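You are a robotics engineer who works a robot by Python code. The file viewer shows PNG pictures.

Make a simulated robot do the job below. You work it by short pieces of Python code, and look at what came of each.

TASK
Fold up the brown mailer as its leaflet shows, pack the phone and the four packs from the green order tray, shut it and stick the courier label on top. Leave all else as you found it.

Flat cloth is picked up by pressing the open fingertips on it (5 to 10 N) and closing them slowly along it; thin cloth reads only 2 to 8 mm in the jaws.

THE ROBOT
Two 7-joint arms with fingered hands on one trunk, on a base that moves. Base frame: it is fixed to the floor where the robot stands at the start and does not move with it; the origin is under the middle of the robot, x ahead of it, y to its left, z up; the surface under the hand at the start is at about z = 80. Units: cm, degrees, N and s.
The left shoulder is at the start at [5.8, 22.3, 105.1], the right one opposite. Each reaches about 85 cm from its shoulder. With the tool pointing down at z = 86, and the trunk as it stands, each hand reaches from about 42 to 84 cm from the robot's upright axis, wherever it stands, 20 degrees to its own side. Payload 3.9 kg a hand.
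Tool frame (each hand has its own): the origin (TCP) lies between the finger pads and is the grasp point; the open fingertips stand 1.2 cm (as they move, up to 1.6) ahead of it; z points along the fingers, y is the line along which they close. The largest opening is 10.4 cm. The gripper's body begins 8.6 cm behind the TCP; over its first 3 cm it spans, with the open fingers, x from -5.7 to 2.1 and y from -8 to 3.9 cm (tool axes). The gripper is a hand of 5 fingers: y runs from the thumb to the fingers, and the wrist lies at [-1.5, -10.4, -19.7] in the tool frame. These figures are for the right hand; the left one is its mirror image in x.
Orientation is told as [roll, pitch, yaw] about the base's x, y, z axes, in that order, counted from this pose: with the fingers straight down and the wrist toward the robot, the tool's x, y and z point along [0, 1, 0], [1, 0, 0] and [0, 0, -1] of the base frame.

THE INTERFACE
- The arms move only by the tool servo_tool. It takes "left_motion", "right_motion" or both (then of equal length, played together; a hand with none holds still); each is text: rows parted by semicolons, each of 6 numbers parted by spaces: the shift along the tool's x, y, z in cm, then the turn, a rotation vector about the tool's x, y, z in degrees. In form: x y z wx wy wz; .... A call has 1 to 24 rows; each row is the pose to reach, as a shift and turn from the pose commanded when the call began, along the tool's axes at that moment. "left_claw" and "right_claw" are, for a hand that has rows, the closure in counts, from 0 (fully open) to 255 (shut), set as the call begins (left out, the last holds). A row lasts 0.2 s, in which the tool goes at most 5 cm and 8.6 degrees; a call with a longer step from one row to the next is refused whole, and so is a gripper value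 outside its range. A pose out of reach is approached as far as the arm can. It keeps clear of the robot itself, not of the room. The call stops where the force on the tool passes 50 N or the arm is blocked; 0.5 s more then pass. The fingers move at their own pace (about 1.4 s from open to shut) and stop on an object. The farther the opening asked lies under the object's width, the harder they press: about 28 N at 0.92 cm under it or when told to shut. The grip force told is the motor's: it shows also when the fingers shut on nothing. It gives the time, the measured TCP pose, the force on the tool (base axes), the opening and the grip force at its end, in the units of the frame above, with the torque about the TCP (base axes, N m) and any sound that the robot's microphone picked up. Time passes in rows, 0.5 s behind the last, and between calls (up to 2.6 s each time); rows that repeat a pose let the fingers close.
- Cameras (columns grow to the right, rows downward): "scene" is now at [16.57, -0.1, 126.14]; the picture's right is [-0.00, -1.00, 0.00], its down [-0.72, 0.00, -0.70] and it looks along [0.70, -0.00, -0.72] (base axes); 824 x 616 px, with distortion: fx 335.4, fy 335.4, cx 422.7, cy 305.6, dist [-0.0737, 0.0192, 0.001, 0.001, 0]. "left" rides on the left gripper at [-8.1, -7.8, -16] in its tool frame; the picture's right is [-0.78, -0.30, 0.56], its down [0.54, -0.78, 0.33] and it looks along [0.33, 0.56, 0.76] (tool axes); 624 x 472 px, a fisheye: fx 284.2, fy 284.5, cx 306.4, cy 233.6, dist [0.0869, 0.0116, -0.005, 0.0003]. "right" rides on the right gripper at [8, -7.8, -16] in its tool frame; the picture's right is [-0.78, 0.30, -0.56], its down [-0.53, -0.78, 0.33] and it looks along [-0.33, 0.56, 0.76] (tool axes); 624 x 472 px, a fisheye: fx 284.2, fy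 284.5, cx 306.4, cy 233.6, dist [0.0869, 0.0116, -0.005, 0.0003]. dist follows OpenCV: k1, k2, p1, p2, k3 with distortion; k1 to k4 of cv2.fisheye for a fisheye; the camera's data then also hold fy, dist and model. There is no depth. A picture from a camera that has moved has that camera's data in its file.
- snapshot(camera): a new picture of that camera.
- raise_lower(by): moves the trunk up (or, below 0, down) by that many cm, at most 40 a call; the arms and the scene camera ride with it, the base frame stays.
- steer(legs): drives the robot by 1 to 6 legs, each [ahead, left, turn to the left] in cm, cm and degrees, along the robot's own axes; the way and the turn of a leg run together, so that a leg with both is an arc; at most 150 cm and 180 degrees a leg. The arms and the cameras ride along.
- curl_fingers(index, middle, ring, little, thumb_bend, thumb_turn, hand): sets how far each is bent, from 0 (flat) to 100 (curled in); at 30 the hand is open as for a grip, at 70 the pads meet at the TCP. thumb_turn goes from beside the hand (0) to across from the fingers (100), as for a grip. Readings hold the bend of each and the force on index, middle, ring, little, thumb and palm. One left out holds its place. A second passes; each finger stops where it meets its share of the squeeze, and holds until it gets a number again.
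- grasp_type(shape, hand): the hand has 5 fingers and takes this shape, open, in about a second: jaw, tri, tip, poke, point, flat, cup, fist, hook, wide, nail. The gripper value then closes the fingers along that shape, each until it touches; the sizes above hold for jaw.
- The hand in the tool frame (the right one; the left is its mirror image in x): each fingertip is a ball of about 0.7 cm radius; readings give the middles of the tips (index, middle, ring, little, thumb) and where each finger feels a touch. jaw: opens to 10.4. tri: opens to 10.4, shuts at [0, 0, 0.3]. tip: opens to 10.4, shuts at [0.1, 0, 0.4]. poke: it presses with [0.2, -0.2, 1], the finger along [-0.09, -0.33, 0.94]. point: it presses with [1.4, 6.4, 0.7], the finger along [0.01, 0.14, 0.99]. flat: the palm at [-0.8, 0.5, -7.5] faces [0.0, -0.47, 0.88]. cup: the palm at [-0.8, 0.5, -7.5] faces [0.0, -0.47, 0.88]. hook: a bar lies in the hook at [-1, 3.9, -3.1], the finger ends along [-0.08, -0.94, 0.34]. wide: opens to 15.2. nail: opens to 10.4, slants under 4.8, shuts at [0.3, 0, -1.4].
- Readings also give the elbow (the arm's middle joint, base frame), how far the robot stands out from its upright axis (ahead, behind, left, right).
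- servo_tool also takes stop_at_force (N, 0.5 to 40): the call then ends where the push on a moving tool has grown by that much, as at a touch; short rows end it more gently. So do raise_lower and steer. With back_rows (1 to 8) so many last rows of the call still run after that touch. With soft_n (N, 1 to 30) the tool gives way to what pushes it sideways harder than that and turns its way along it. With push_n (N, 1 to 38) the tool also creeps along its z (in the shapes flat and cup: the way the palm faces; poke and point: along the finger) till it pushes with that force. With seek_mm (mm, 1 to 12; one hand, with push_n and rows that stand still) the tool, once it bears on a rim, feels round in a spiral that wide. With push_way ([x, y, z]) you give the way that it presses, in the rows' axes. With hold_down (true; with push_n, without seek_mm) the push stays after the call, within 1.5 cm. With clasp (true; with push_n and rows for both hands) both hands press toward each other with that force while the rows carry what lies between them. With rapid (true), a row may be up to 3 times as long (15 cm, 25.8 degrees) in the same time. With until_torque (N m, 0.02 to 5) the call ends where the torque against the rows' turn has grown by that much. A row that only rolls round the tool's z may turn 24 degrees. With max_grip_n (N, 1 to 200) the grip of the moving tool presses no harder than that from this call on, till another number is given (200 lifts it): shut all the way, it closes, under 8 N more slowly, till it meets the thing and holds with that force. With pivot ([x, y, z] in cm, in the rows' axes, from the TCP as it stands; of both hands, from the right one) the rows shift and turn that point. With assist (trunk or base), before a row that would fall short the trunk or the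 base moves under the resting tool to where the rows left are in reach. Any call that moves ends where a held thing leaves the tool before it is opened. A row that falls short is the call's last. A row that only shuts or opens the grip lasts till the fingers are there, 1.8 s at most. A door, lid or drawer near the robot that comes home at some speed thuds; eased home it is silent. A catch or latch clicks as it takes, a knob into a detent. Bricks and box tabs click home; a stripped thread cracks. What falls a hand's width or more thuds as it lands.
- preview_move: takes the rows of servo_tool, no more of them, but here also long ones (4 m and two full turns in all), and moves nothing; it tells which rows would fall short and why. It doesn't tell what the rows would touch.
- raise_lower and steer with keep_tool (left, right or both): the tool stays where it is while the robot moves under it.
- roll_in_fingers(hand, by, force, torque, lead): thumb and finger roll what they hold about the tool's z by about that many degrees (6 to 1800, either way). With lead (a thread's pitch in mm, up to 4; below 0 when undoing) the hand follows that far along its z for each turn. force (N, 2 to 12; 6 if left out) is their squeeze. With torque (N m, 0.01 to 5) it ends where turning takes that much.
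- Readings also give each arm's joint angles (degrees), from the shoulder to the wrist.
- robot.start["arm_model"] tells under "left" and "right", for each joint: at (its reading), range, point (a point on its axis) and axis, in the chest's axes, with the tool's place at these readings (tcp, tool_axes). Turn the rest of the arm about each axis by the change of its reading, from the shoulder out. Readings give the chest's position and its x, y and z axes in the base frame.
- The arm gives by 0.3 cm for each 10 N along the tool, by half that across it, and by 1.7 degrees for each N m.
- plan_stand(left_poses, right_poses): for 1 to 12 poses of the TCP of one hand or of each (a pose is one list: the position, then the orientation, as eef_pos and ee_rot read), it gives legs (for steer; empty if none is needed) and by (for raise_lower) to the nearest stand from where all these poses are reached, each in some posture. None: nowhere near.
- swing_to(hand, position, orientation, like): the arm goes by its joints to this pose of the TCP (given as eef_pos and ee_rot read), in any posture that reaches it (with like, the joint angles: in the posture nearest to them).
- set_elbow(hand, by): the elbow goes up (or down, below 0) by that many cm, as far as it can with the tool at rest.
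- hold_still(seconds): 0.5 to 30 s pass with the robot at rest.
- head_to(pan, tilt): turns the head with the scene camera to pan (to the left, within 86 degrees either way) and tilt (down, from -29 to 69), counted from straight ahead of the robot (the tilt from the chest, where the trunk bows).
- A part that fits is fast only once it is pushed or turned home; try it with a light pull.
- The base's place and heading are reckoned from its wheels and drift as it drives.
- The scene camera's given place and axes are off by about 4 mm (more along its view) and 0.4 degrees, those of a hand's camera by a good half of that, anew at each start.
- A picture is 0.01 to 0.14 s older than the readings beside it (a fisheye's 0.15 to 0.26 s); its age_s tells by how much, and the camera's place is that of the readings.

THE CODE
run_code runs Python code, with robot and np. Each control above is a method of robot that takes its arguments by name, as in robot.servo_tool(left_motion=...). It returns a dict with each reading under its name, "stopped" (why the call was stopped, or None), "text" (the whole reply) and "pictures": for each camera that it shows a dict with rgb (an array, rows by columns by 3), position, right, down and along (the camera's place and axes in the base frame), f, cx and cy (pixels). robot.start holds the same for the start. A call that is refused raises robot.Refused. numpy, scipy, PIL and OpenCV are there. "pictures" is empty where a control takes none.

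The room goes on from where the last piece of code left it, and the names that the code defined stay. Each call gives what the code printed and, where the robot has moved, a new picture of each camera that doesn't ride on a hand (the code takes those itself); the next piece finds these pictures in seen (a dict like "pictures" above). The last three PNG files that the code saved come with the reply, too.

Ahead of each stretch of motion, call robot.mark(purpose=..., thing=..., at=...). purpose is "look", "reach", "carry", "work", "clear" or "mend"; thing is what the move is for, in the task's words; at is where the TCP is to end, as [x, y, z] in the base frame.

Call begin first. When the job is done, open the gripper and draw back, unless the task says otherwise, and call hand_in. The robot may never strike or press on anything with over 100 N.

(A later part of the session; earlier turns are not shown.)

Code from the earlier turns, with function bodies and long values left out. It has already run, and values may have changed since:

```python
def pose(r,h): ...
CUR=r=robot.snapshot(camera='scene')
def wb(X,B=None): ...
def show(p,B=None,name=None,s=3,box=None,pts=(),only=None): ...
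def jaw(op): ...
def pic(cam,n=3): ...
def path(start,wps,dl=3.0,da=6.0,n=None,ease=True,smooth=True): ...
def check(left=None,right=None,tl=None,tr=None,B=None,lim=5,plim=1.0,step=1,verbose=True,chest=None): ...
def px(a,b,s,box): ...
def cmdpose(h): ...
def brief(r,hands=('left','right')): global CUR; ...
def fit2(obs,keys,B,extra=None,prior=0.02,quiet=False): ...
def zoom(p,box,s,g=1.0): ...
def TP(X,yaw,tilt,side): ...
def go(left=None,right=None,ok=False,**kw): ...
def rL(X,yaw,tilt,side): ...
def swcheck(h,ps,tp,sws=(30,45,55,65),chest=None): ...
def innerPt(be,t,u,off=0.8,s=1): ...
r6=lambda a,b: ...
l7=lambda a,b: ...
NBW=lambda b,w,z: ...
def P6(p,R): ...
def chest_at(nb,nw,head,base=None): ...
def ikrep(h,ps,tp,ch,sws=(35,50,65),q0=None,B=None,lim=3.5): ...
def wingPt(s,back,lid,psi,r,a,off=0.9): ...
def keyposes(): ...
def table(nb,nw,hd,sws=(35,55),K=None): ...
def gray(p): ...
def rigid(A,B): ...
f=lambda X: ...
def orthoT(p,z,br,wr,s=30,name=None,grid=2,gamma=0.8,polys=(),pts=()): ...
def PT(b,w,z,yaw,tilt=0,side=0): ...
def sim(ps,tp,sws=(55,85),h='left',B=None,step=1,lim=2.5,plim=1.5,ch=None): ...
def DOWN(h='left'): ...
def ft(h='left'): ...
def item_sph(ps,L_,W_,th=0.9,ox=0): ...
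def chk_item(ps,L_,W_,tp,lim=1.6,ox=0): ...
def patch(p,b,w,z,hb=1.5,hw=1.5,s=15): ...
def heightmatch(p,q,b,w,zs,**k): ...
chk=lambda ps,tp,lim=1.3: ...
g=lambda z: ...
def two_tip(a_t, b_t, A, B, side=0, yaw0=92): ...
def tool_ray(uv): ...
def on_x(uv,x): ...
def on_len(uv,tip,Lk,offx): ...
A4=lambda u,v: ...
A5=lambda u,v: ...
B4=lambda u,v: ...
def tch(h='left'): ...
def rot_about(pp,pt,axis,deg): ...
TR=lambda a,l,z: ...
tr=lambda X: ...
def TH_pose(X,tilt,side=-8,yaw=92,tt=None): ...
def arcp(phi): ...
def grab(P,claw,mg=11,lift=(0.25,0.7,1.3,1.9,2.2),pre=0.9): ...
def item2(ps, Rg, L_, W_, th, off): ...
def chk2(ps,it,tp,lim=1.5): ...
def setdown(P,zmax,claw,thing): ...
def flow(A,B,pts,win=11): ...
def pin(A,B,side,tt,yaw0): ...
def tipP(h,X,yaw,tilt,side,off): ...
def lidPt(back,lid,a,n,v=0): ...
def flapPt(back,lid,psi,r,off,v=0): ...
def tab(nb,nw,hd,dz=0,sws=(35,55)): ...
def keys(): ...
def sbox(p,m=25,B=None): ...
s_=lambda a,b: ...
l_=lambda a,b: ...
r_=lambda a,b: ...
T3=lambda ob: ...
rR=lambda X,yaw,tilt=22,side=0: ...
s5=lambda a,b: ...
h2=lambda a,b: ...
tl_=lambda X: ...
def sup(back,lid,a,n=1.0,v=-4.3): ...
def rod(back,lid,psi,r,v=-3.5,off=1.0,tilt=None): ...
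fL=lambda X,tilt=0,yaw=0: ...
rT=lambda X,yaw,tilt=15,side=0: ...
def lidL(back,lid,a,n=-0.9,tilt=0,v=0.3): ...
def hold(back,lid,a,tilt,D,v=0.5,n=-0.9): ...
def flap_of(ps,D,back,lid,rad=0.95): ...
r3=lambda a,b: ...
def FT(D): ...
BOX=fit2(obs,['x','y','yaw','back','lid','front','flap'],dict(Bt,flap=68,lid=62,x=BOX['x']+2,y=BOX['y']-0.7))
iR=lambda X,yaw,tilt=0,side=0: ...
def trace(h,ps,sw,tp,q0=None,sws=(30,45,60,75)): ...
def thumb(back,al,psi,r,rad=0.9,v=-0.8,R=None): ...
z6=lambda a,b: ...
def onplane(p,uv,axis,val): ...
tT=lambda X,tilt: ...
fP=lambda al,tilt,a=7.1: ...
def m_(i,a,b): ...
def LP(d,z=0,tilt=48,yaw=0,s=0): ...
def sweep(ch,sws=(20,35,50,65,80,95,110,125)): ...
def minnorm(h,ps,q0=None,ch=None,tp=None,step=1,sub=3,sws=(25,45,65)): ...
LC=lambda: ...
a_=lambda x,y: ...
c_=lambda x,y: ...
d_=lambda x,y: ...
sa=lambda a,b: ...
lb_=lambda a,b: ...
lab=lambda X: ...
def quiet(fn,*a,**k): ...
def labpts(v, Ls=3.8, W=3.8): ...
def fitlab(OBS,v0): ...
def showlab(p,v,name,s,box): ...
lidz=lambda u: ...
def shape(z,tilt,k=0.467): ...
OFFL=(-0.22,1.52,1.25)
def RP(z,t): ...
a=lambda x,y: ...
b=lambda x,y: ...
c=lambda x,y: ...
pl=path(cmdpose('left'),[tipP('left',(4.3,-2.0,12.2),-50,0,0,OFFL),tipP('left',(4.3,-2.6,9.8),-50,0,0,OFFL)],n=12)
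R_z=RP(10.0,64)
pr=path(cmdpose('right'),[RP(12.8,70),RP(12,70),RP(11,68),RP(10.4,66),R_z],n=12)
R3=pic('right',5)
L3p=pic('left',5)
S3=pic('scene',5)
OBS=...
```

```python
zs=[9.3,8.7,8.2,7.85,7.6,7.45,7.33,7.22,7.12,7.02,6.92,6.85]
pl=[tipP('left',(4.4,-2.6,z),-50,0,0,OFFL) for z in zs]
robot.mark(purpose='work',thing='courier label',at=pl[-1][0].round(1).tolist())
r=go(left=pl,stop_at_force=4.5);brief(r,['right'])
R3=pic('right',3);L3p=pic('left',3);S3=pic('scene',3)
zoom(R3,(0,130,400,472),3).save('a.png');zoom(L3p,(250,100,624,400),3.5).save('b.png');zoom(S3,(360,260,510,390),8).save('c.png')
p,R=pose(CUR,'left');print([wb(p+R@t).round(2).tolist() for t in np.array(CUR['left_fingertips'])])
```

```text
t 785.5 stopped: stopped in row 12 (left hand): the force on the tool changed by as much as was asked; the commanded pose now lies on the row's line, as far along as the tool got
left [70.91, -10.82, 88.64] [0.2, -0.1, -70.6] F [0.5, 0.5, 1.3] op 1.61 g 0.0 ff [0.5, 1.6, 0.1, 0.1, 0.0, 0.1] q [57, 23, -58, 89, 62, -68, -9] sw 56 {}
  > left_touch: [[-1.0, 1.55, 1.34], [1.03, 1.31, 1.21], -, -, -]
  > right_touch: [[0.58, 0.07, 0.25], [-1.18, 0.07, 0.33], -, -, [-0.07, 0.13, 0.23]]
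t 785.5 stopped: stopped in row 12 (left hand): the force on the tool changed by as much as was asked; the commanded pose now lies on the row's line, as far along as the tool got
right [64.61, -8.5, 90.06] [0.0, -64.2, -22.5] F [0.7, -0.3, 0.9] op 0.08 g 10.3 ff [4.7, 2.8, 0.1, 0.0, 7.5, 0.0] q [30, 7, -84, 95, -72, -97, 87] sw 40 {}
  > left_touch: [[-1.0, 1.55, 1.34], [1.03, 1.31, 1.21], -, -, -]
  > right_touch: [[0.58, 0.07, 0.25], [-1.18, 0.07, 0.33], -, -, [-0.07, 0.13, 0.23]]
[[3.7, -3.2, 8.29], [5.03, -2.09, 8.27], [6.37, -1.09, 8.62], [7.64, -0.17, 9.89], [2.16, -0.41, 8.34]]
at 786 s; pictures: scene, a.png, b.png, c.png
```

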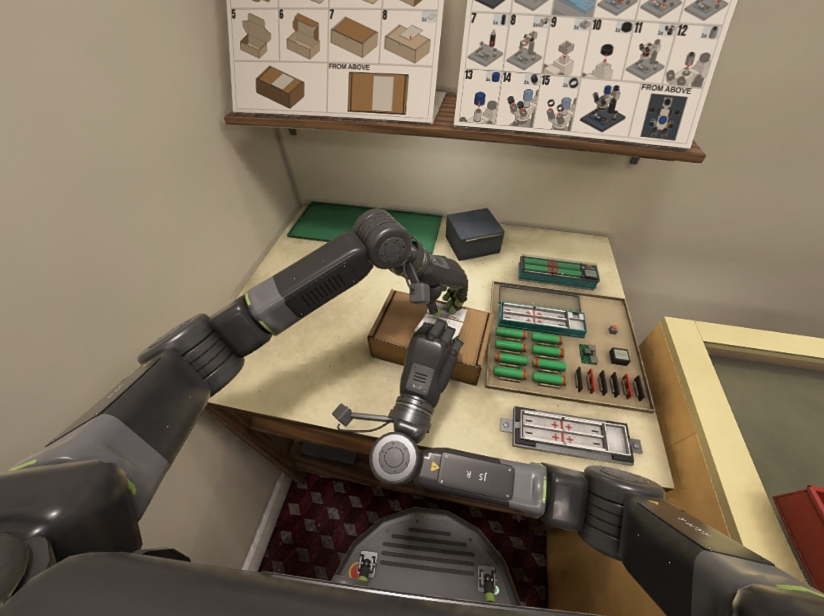

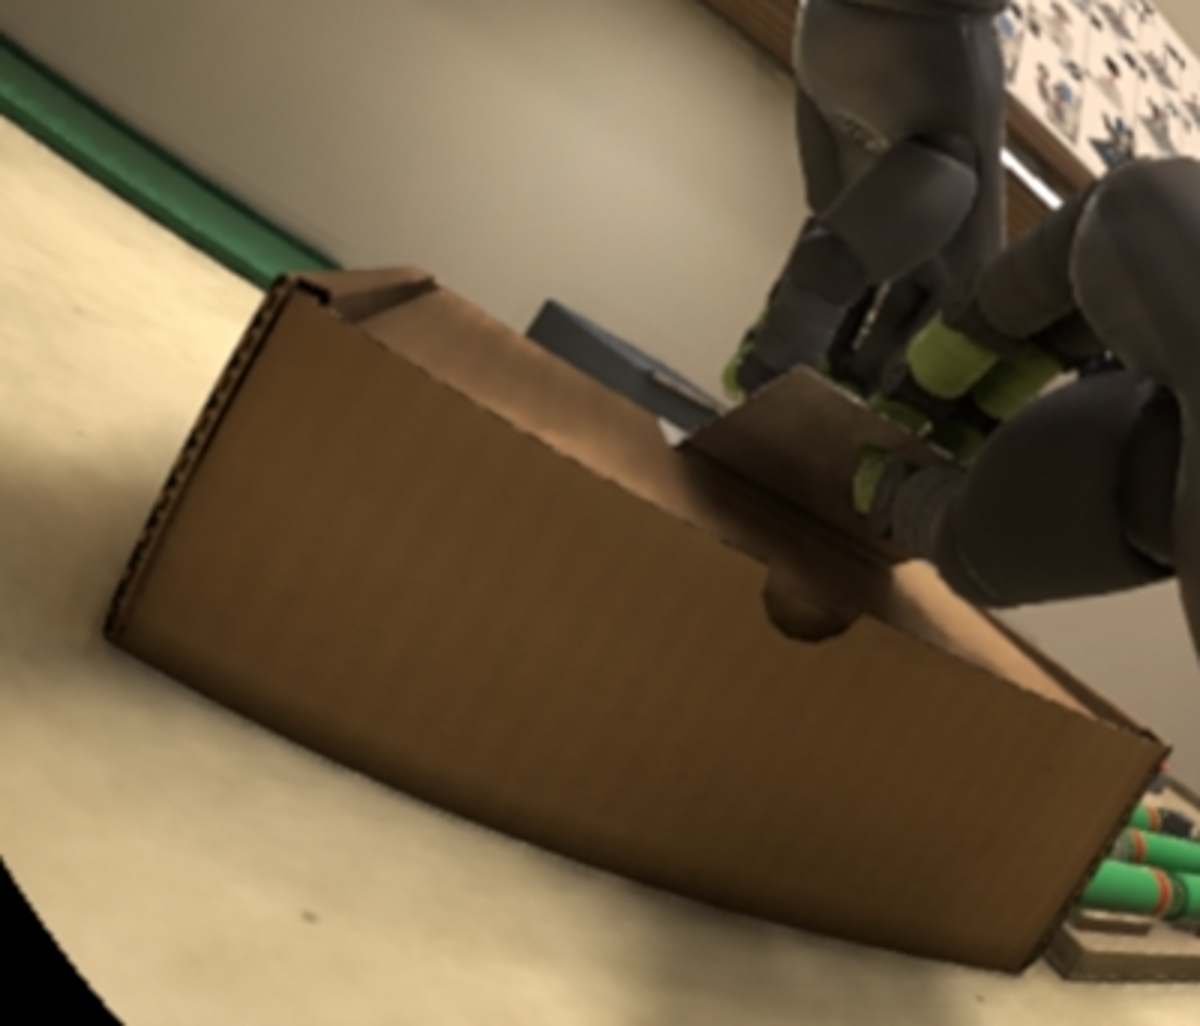

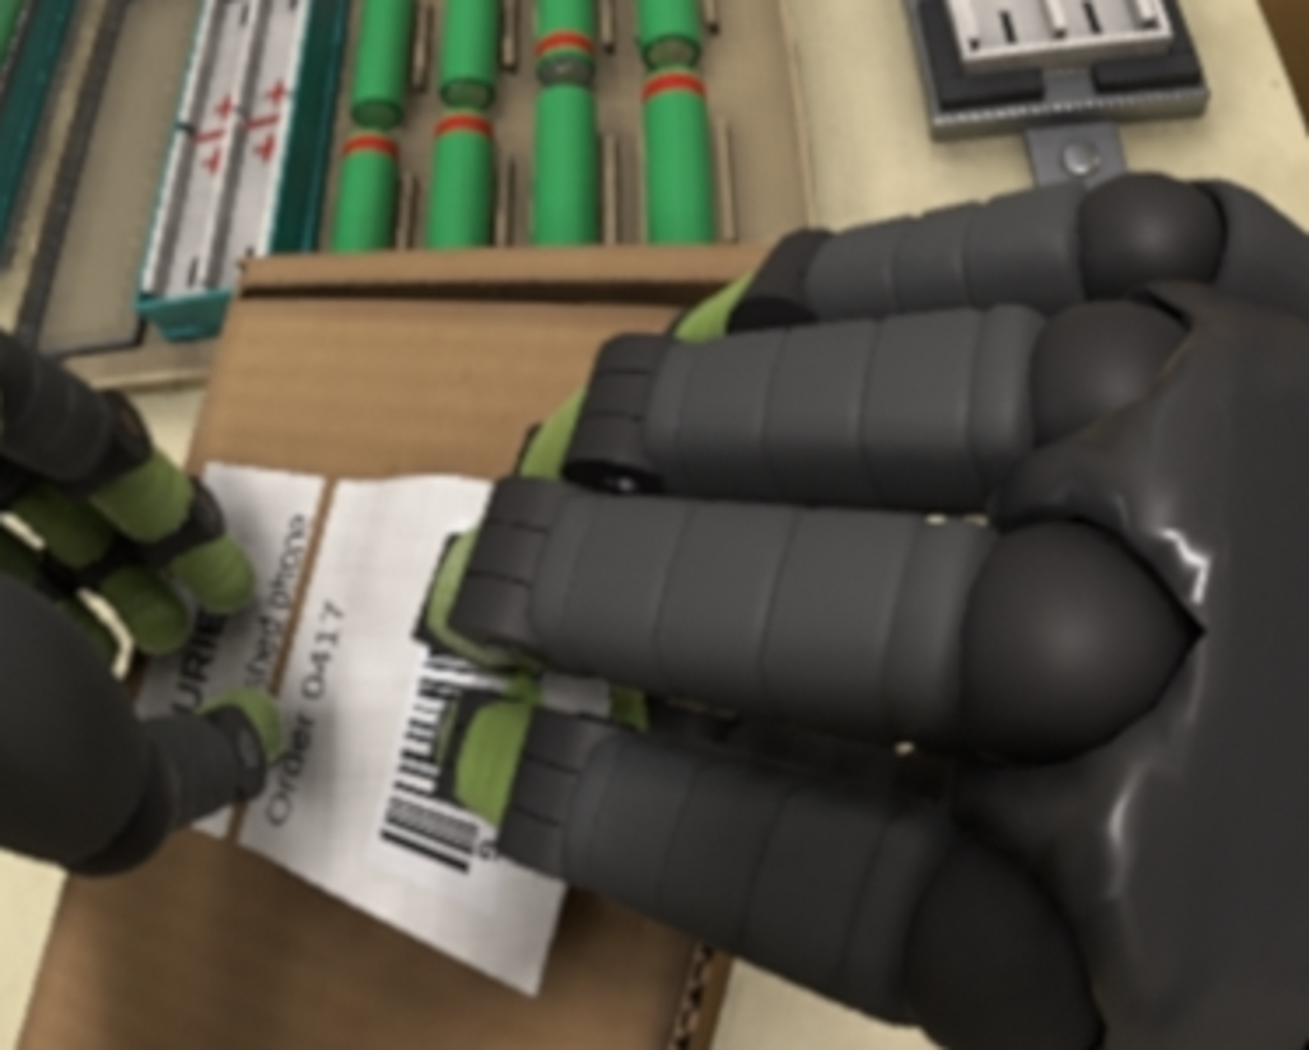

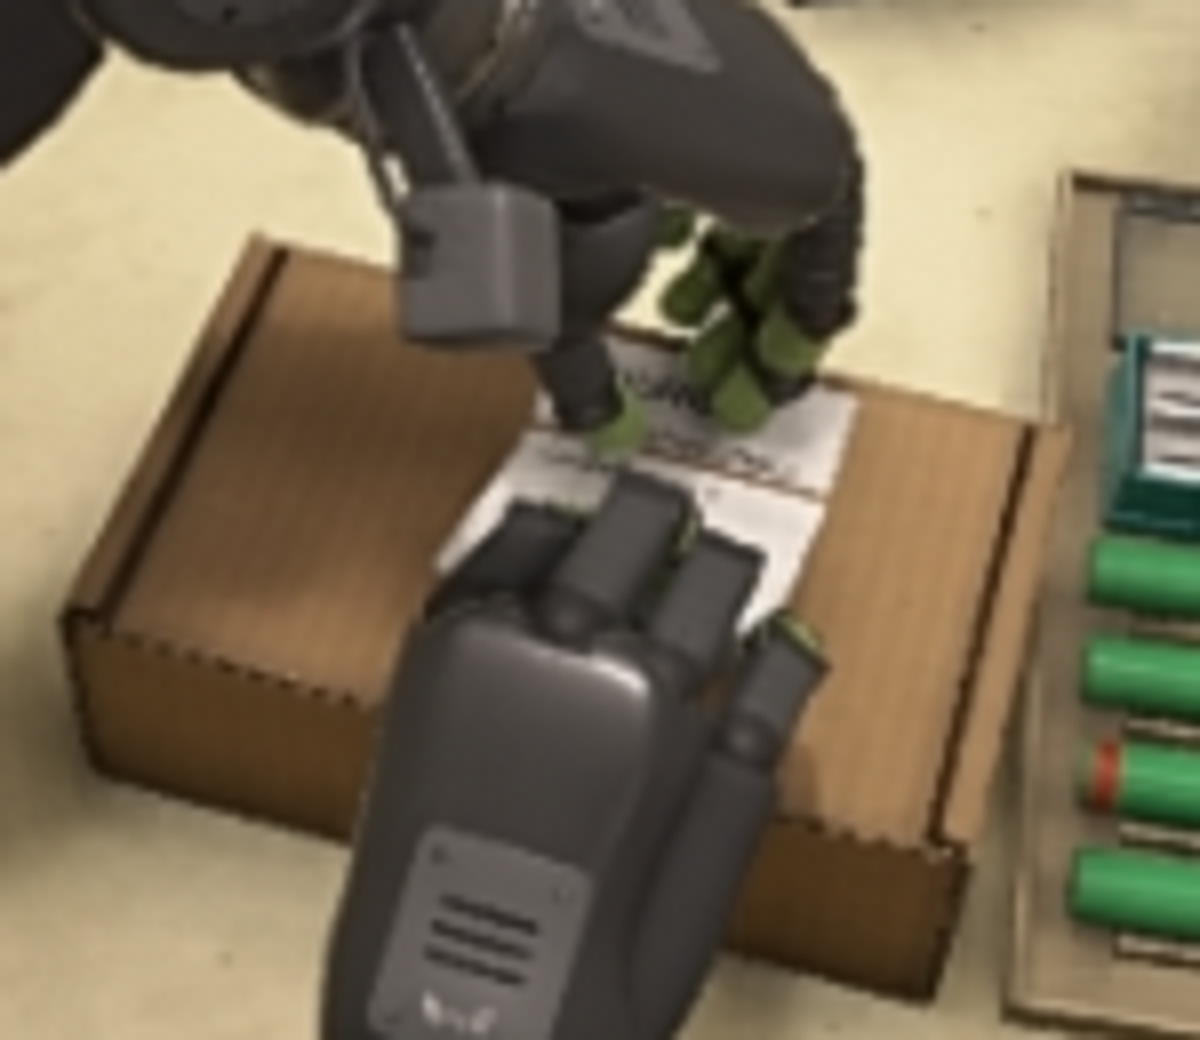

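```python
print(wb(cmdpose('right')[0]).round(2))
pr=[TP((-3.5,-1.65,z),-2,64,0) for z in(10.25,10.5,10.55)]
pr+=path(pr[-1],[TP((-6.0,-1.65,11.2),-2,63,0),TP((-8.5,-2.2,12.5),0,61,0)],dl=0.9)
print(len(pr));q=minnorm('right',pr,step=2,sws=None)
for end in [TP((-9,-10,20),15,52,0),TP((-8,-13,20),22,50,0),TP((-10,-7,20),12,55,0),TP((-4,-16,21),25,45,0)]:
    pr2=path(pr[-1],[end],dl=2);print(wb(end[0]));minnorm('right',pr2,q0=q,step=3,sws=None)
```

```text
[-3.5  -1.64 10.06]
11
0 [31, 7, -84, 95, -72, -97, 87] step 0 sw 40 d 45 {} [] 
2 [31, 7, -84, 96, -72, -97, 86] step 0 sw 40 d 45 {} [] 
4 [30, 6, -84, 97, -72, -98, 85] step 1 sw 39 d 45 {} [] 
6 [29, 6, -85, 100, -73, -99, 83] step 2 sw 38 d 44 {} [] 
8 [28, 7, -86, 104, -73, -100, 80] step 2 sw 36 d 42 {} [] 
10 [28, 7, -86, 106, -73, -101, 78] step 1 sw 36 d 41 {} [] 
[ -9. -10.  20.]
0 [28, 9, -86, 110, -71, -100, 77] step 4 sw 36 d 39 {} [] 
3 [30, 20, -84, 129, -62, -96, 70] step 7 sw 41 d 31 {'cab': 0.2} [] 
6 [33, 28, -80, 141, -51, -93, 67] step 3 sw 46 d 25 {'cab': -2.8, 'tub': 1.5} [] 
[ -8. -13.  20.]
0 [28, 10, -86, 111, -71, -99, 77] step 4 sw 37 d 39 {} [] 
3 [31, 23, -84, 129, -61, -93, 73] step 7 sw 43 d 31 {'cab': -1.5} [] 
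6 [35, 39, -80, 144, -45, -86, 73] step 5 sw 56 d 23 {'cab': -0.7, 'tub': -3.7} [] 
7 [36, 43, -78, 147, -42, -83, 74] step 4 sw 60 d 22 {'cab': 0.7, 'tub': -4.8} [] 
[-10.  -7.  20.]
0 [28, 9, -86, 110, -72, -100, 77] step 4 sw 36 d 39 {} [] 
3 [30, 16, -84, 128, -64, -97, 68] step 6 sw 39 d 31 {'cab': 2.0} [] 
5 [32, 20, -83, 135, -59, -97, 65] step 3 sw 41 d 28 {'cab': 0.3} [] 
[ -4. -16.  21.]
0 [29, 10, -86, 110, -71, -99, 77] step 4 sw 37 d 39 {} [] 
3 [31, 20, -83, 124, -62, -94, 74] step 5 sw 42 d 33 {'cab': -0.0} [] 
6 [35, 36, -77, 139, -43, -86, 73] step 7 sw 55 d 26 {'cab': -1.2, 'tub': -2.5} [] 
9 [40, 51, -71, 146, -26, -75, 76] step 5 sw 68 d 23 {'tub': -1.9} [] 
10 [41, 54, -69, 146, -22, -72, 77] step 4 sw 72 d 22 {'tub': -0.3} []
at 786 s; pictures: none, as the robot has not moved
```

```python
check(right=pr,B=BOX,plim=1.2,lim=2.5,step=2,tr=jaw(1.2))
robot.mark(purpose='clear',thing='courier label',at=pr[-1][0].round(1).tolist())
r=go(right=pr,right_claw=222,ok=True);brief(r,['left'])
R3=pic('right',3);L3p=pic('left',3);S3=pic('scene',3)
zoom(R3,(0,130,400,472),3).save('a.png');zoom(L3p,(250,100,624,400),3.5).save('b.png');zoom(S3,(360,260,510,390),8).save('c.png')
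```

```text
0  r:[64.6 -8.5 90.2] {}{'front': (0.6, 30), 'lid': (0.9, 30), 'flap': (0.9, 30)} pair 2.4
2  r:[64.6 -8.5 90.6] {}{'front': (0.9, 30)} pair 2.4
4  r:[63.6 -8.1 90.8] {}{} pair 3.2
6  r:[62.1 -7.6 91.2] {}{} pair 4.6
8  r:[60.7 -7.4 91.9] J6:12 {}{} pair 5.5
10  r:[59.7 -7.3 92.5] J6:11 {}{} pair 5.2
t 788.4 stopped: None
right [59.62, -7.27, 92.55] [0.4, -60.8, -20.5] F [0.5, 1.7, -0.3] op 1.18 g 0.1 ff [0.0, 0.0, 0.1, 0.0, 0.4, 0.0] q [25, 7, -84, 107, -75, -98, 77] sw 32 {}
  > left_touch: [-, -, -, -, [-0.53, -1.93, 1.31]]
  > right_touch: [-, -, -, -, [0.02, -0.67, 0.4]]
t 788.4 stopped: None
left [70.91, -10.81, 88.67] [0.2, 0.0, -70.6] F [-0.9, -0.6, 3.0] op 1.37 g 0.1 ff [0.0, 0.0, 0.0, 0.1, 3.2, 0.1] q [57, 22, -58, 89, 62, -68, -9] sw 56 {}
  > left_touch: [-, -, -, -, [-0.53, -1.93, 1.31]]
  > right_touch: [-, -, -, -, [0.02, -0.67, 0.4]]
at 789 s; pictures: scene, a.png, b.png, c.png
```

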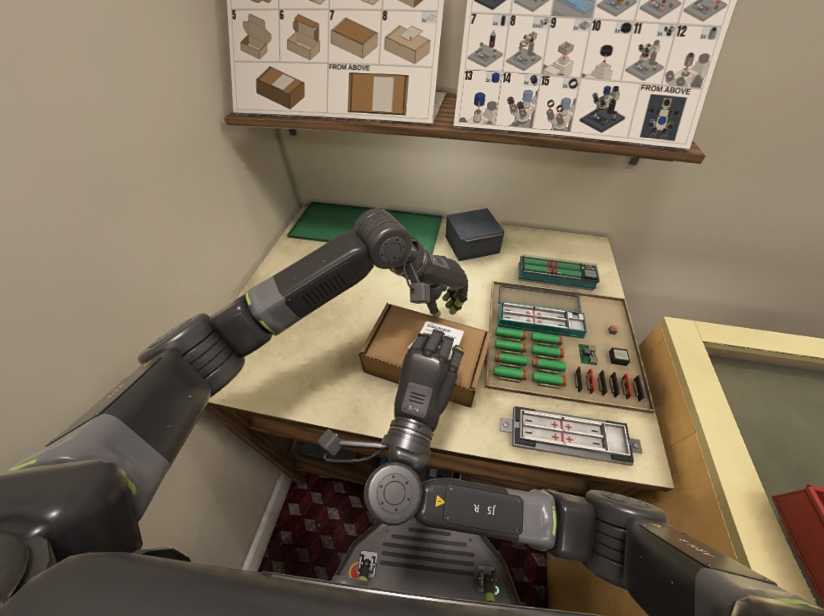

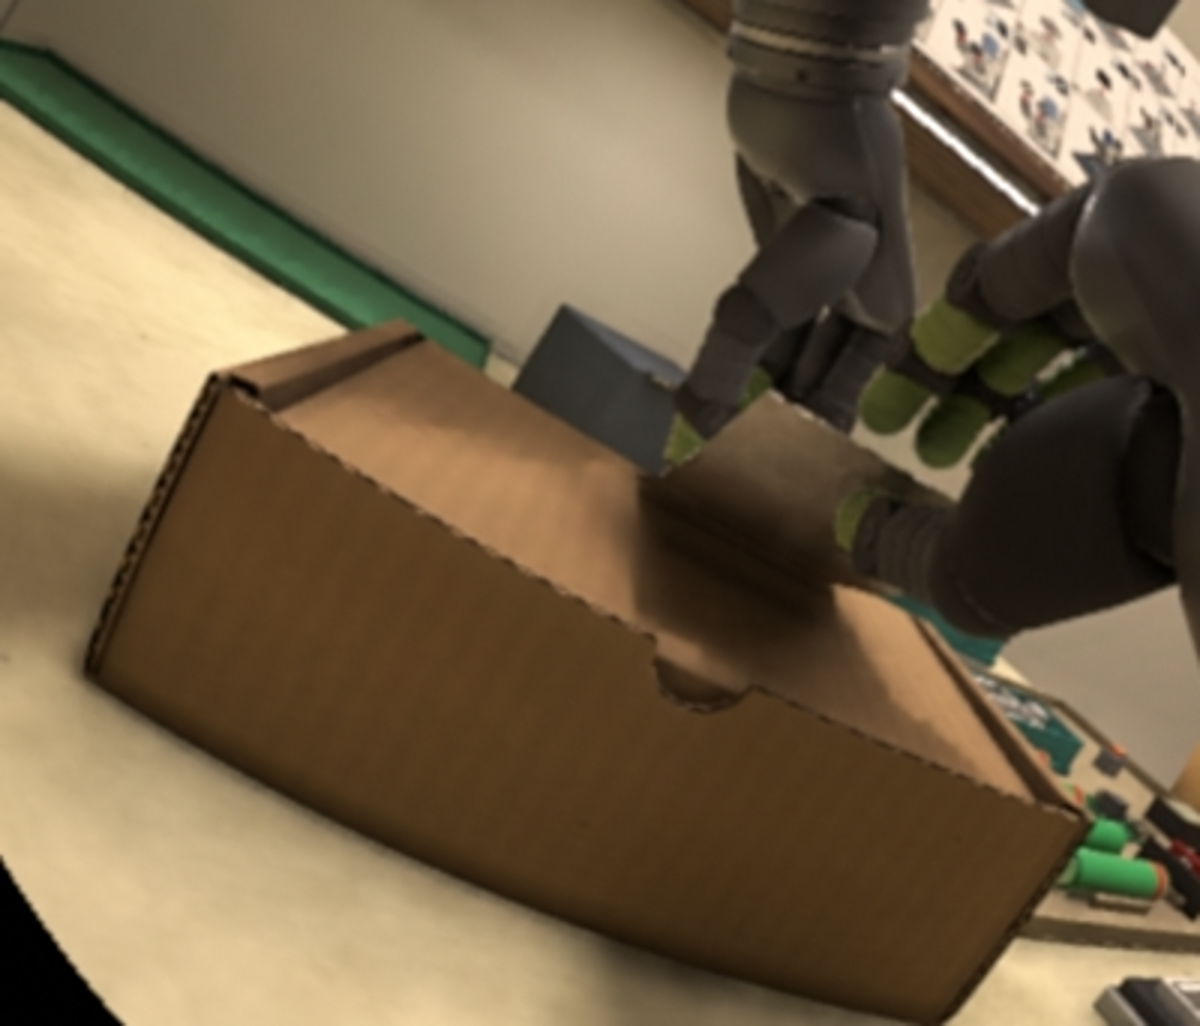

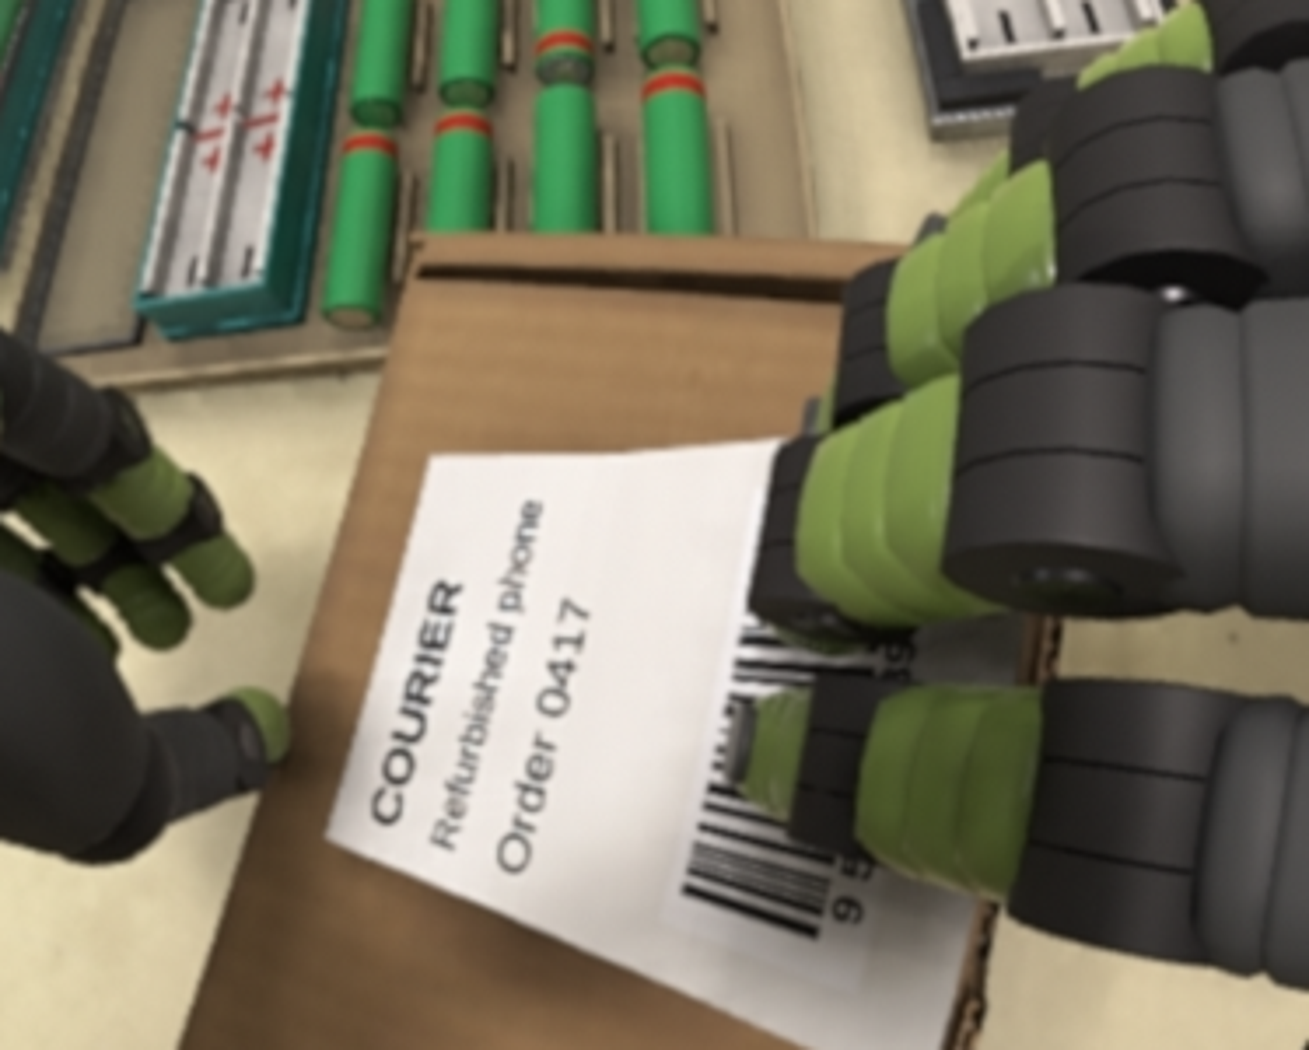

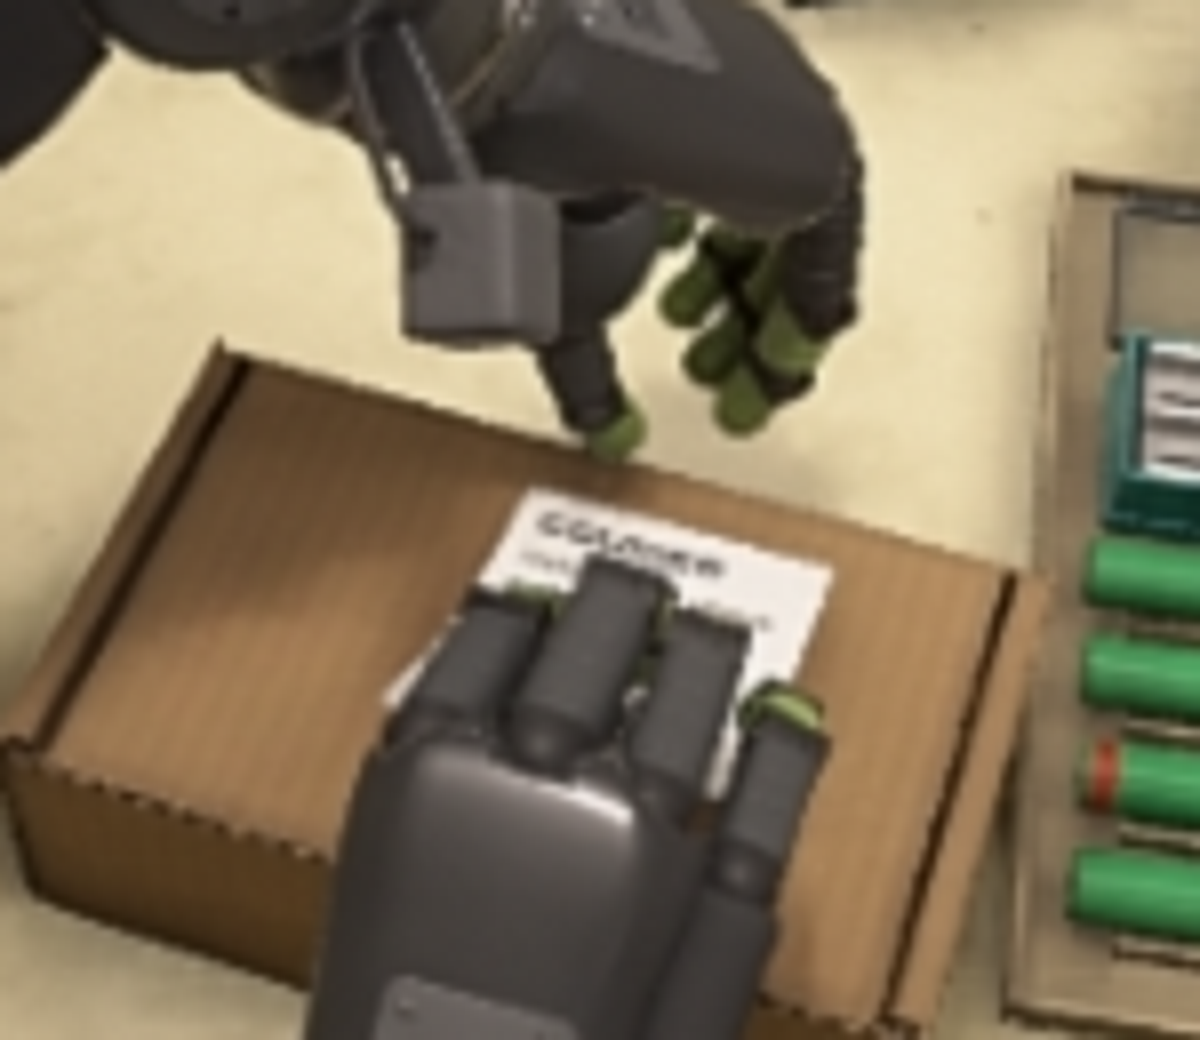

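```python
R3=pic('right',6);L3p=pic('left',6);S3=pic('scene',6)
zoom(S3,(350,290,500,415),8).save('a.png');zoom(R3,(190,230,350,365),8).save('b.png');zoom(L3p,(280,150,600,472),3.5).save('c.png')
print(CUR['text'])
```

```text
t: 788.4
left_eef_pos: [70.91, -10.81, 88.67]
left_ee_rot: [0.2, 0.0, -70.6]
left_contact_force: [-0.9, -0.6, 3.0]
left_wrist_torque: [0.04, 0.04, 0.04]
left_opening: 1.37
left_grip_force: 0.1
left_shape: jaw
left_bend: [63.0, 64.0, 64.0, 64.0, 65.0, 100.0]
left_finger forces: [0.0, 0.0, 0.0, 0.1, 3.2, 0.1]
left_fingertips: [[-0.64, 1.52, 0.35], [1.09, 1.52, 0.38], [2.76, 1.61, 0.03], [4.33, 1.72, -1.23], [-0.04, -1.61, 0.3]]
left_touch: [-, -, -, -, [-0.53, -1.93, 1.31]]
left_joint angles: [56.8, 22.5, -57.6, 88.9, 62.2, -67.6, -9.2]
left_elbow: [53.5, 24.88, 102.08]
right_eef_pos: [59.62, -7.27, 92.55]
right_ee_rot: [0.4, -60.8, -20.5]
right_contact_force: [0.5, 1.7, -0.3]
right_wrist_torque: [0.0, 0.0, 0.03]
right_opening: 1.18
right_grip_force: 0.1
right_shape: jaw
right_bend: [65.0, 65.0, 65.0, 65.0, 66.0, 100.0]
right_finger forces: [0.0, 0.0, 0.1, 0.0, 0.4, 0.0]
right_fingertips: [[0.59, 1.27, 0.38], [-1.06, 1.29, 0.4], [-2.74, 1.35, 0.05], [-4.2, 1.6, -1.2], [0.0, -1.41, 0.3]]
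right_touch: [-, -, -, -, [0.02, -0.67, 0.4]]
right_joint angles: [25.0, 7.2, -83.5, 106.9, -75.1, -97.6, 77.4]
right_elbow: [31.82, -30.49, 88.88]
right joints allow a turn about the tool's z of: [40.0, -260.0]
trunk travel left (down, up): [-30.3, 8.8]
robot x, y, heading: [20.82, -3.68, -8.9]
stands out: [57.6, 36.5, 41.1, 30.4]
chest position: [18.72, -3.42, 118.95]
chest axes: [[0.9874, -0.1557, -0.0295], [0.1558, 0.9878, -0.0006], [0.0292, -0.004, 0.9996]]
head pan, tilt: [6.1, 48.0]
stops so far: 2
at 789 s; pictures: a.png, b.png, c.png
```

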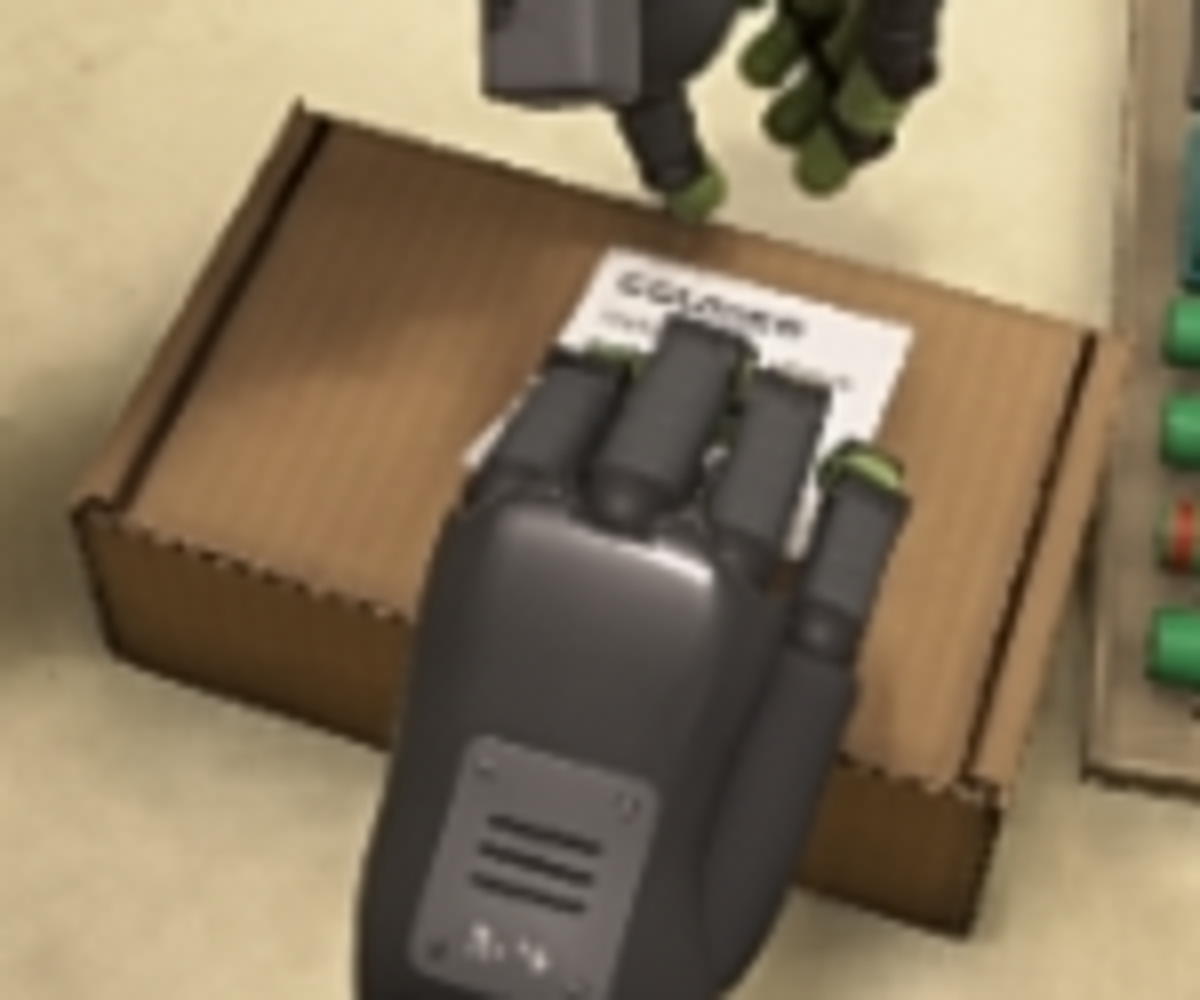

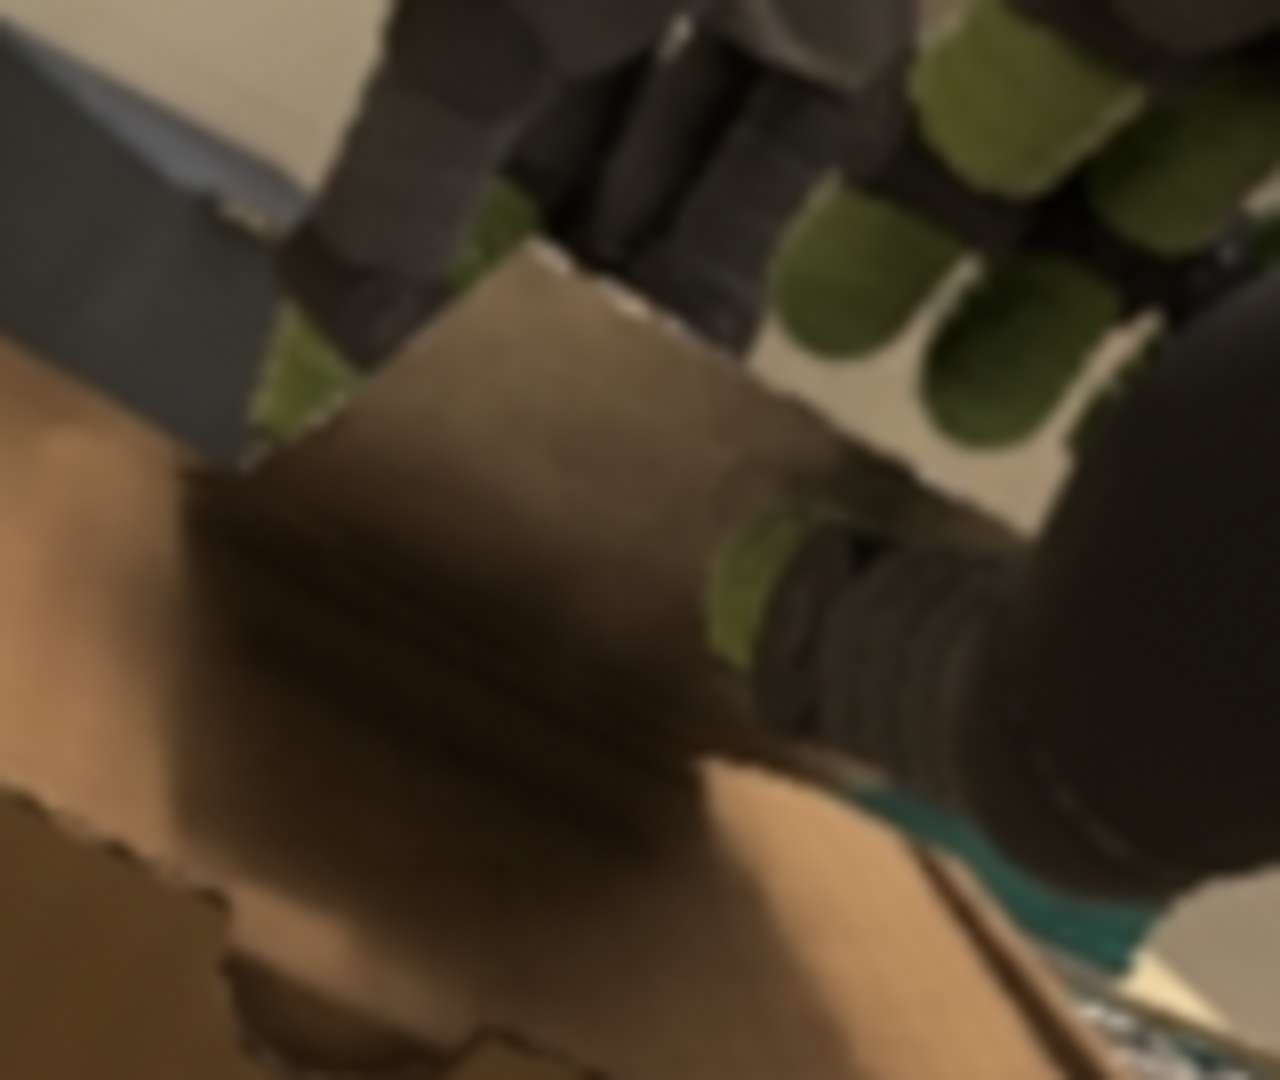

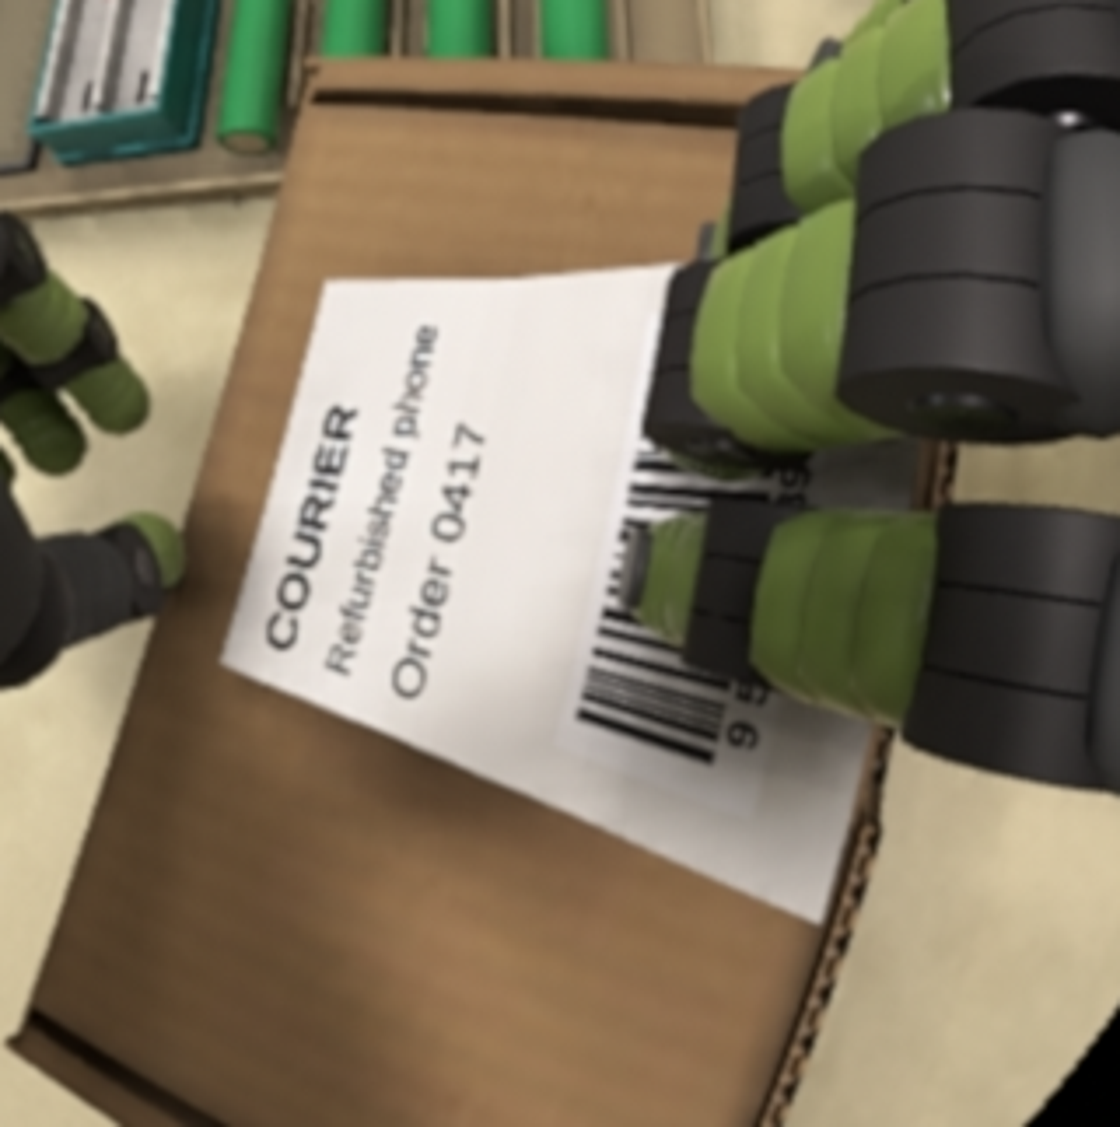

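```python
B_old=dict(BOX)
a3=lambda x,y:px(x,y,3,(0,130));a=lambda x,y:px(x,y,8,(190,230));b=lambda x,y:px(x,y,3.5,(280,150));c=lambda x,y:px(x,y,8,(350,290))
obs=[(S3,c(112,657),'base',3),(S3,c(967,938),'base',0),(R3,a3(88,673),'base',3),
 (S3,c(82,512),'front',2),(S3,c(995,797),'front',3),(R3,a3(225,376),'front',2),(R3,a3(1088,822),'front',3),
 (S3,c(332,120),'lid',1),(S3,c(1082,332),'lid',0),(L3p,b(32,1012),'lid',1),(L3p,b(308,105),'lid',0),(R3,a3(425,340),'lid',1)]
BOX.update(fit2(obs,['x','y','yaw'],dict(BOX,x=BOX['x']-4,y=BOX['y']+1.5),prior=0.001))
print('moved',np.round([BOX[k]-B_old[k] for k in('x','y','yaw')],2))
OBS={'NL':[(R3,a(534,234)),(L3p,b(820,925)),(S3,c(463,462))],'FL':[(L3p,b(221,661)),(S3,c(611,249))],'FR':[(L3p,b(327,281)),(S3,c(914,327))],'NR':[(L3p,b(945,300)),(S3,c(805,560))]}
for k,ob in OBS.items():
    X,res=T3(ob);print(k,wb(X).round(2),np.round(res,2))
OBS.pop('NR');OBS['H2R']=[(L3p,b(495,279))]
VL=fitlab(OBS,[-6,-2,12,0,0,30,-5,-5])
print('lid back',np.round(onplane(L3p,b(240,340),2,7.4),2),np.round(onplane(L3p,b(100,790),2,7.4),2))
print('tcp',wb(pose(CUR,'right')[0]).round(2),'L',wb(pose(CUR,'left')[0]).round(2))
showlab(L3p,VL,'a.png',3.5,(280,150,600,472));show(S3,BOX,'b.png',8,(350,290,500,415),only=['lid','front','back','base'])
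```

```text
{'x': 64.37, 'y': -6.88, 'yaw': -22.86} res [[0.3, 0.6], [-1.3, 0.9], [-3.5, 1.1], [0.7, -0.2], [-1.8, 0.3], [0.6, 4.1], [-1.0, 1.0], [0.0, -0.2], [0.3, -0.1], [-2.1, -0.1], [-0.4, 0.3], [1.8, -2.1]]
moved [-4.09  1.3  -2.47]
NL [-5.34  1.54 12.49] [0.14 0.09 0.12]
FL [4.3  1.53 7.95] [0.03 0.03]
FR [ 4.58 -5.89  7.75] [0.08 0.08]
NR [-5.26 -5.58 12.3 ] [0.38 0.38]
[ -5.37  -2.27  12.55   0.66  -0.31  40.05 -15.81  -7.01] [ 2.9  0.9 -0.4  0.5 -0.8  0.3 -0.2  0.5  0.2  0.5 -0.  -0.6  0.2  1.
 -0.1  0.2 -0.1]
[[-5.42  1.53 12.53 -5.33 -6.07 12.57]
 [-2.51  1.55 10.08 -2.42 -6.05 10.12]
 [ 0.96  1.58  8.52  1.05 -6.02  8.56]
 [ 4.59  1.62  7.4   4.68 -5.98  7.44]]
lid back [ 6.21 -4.49  7.4 ] [6.2  4.83 7.4 ]
tcp [-4.23 -2.2  12.55] L [ 7.55 -1.08  8.67]
at 789 s; pictures: a.png, b.png
```

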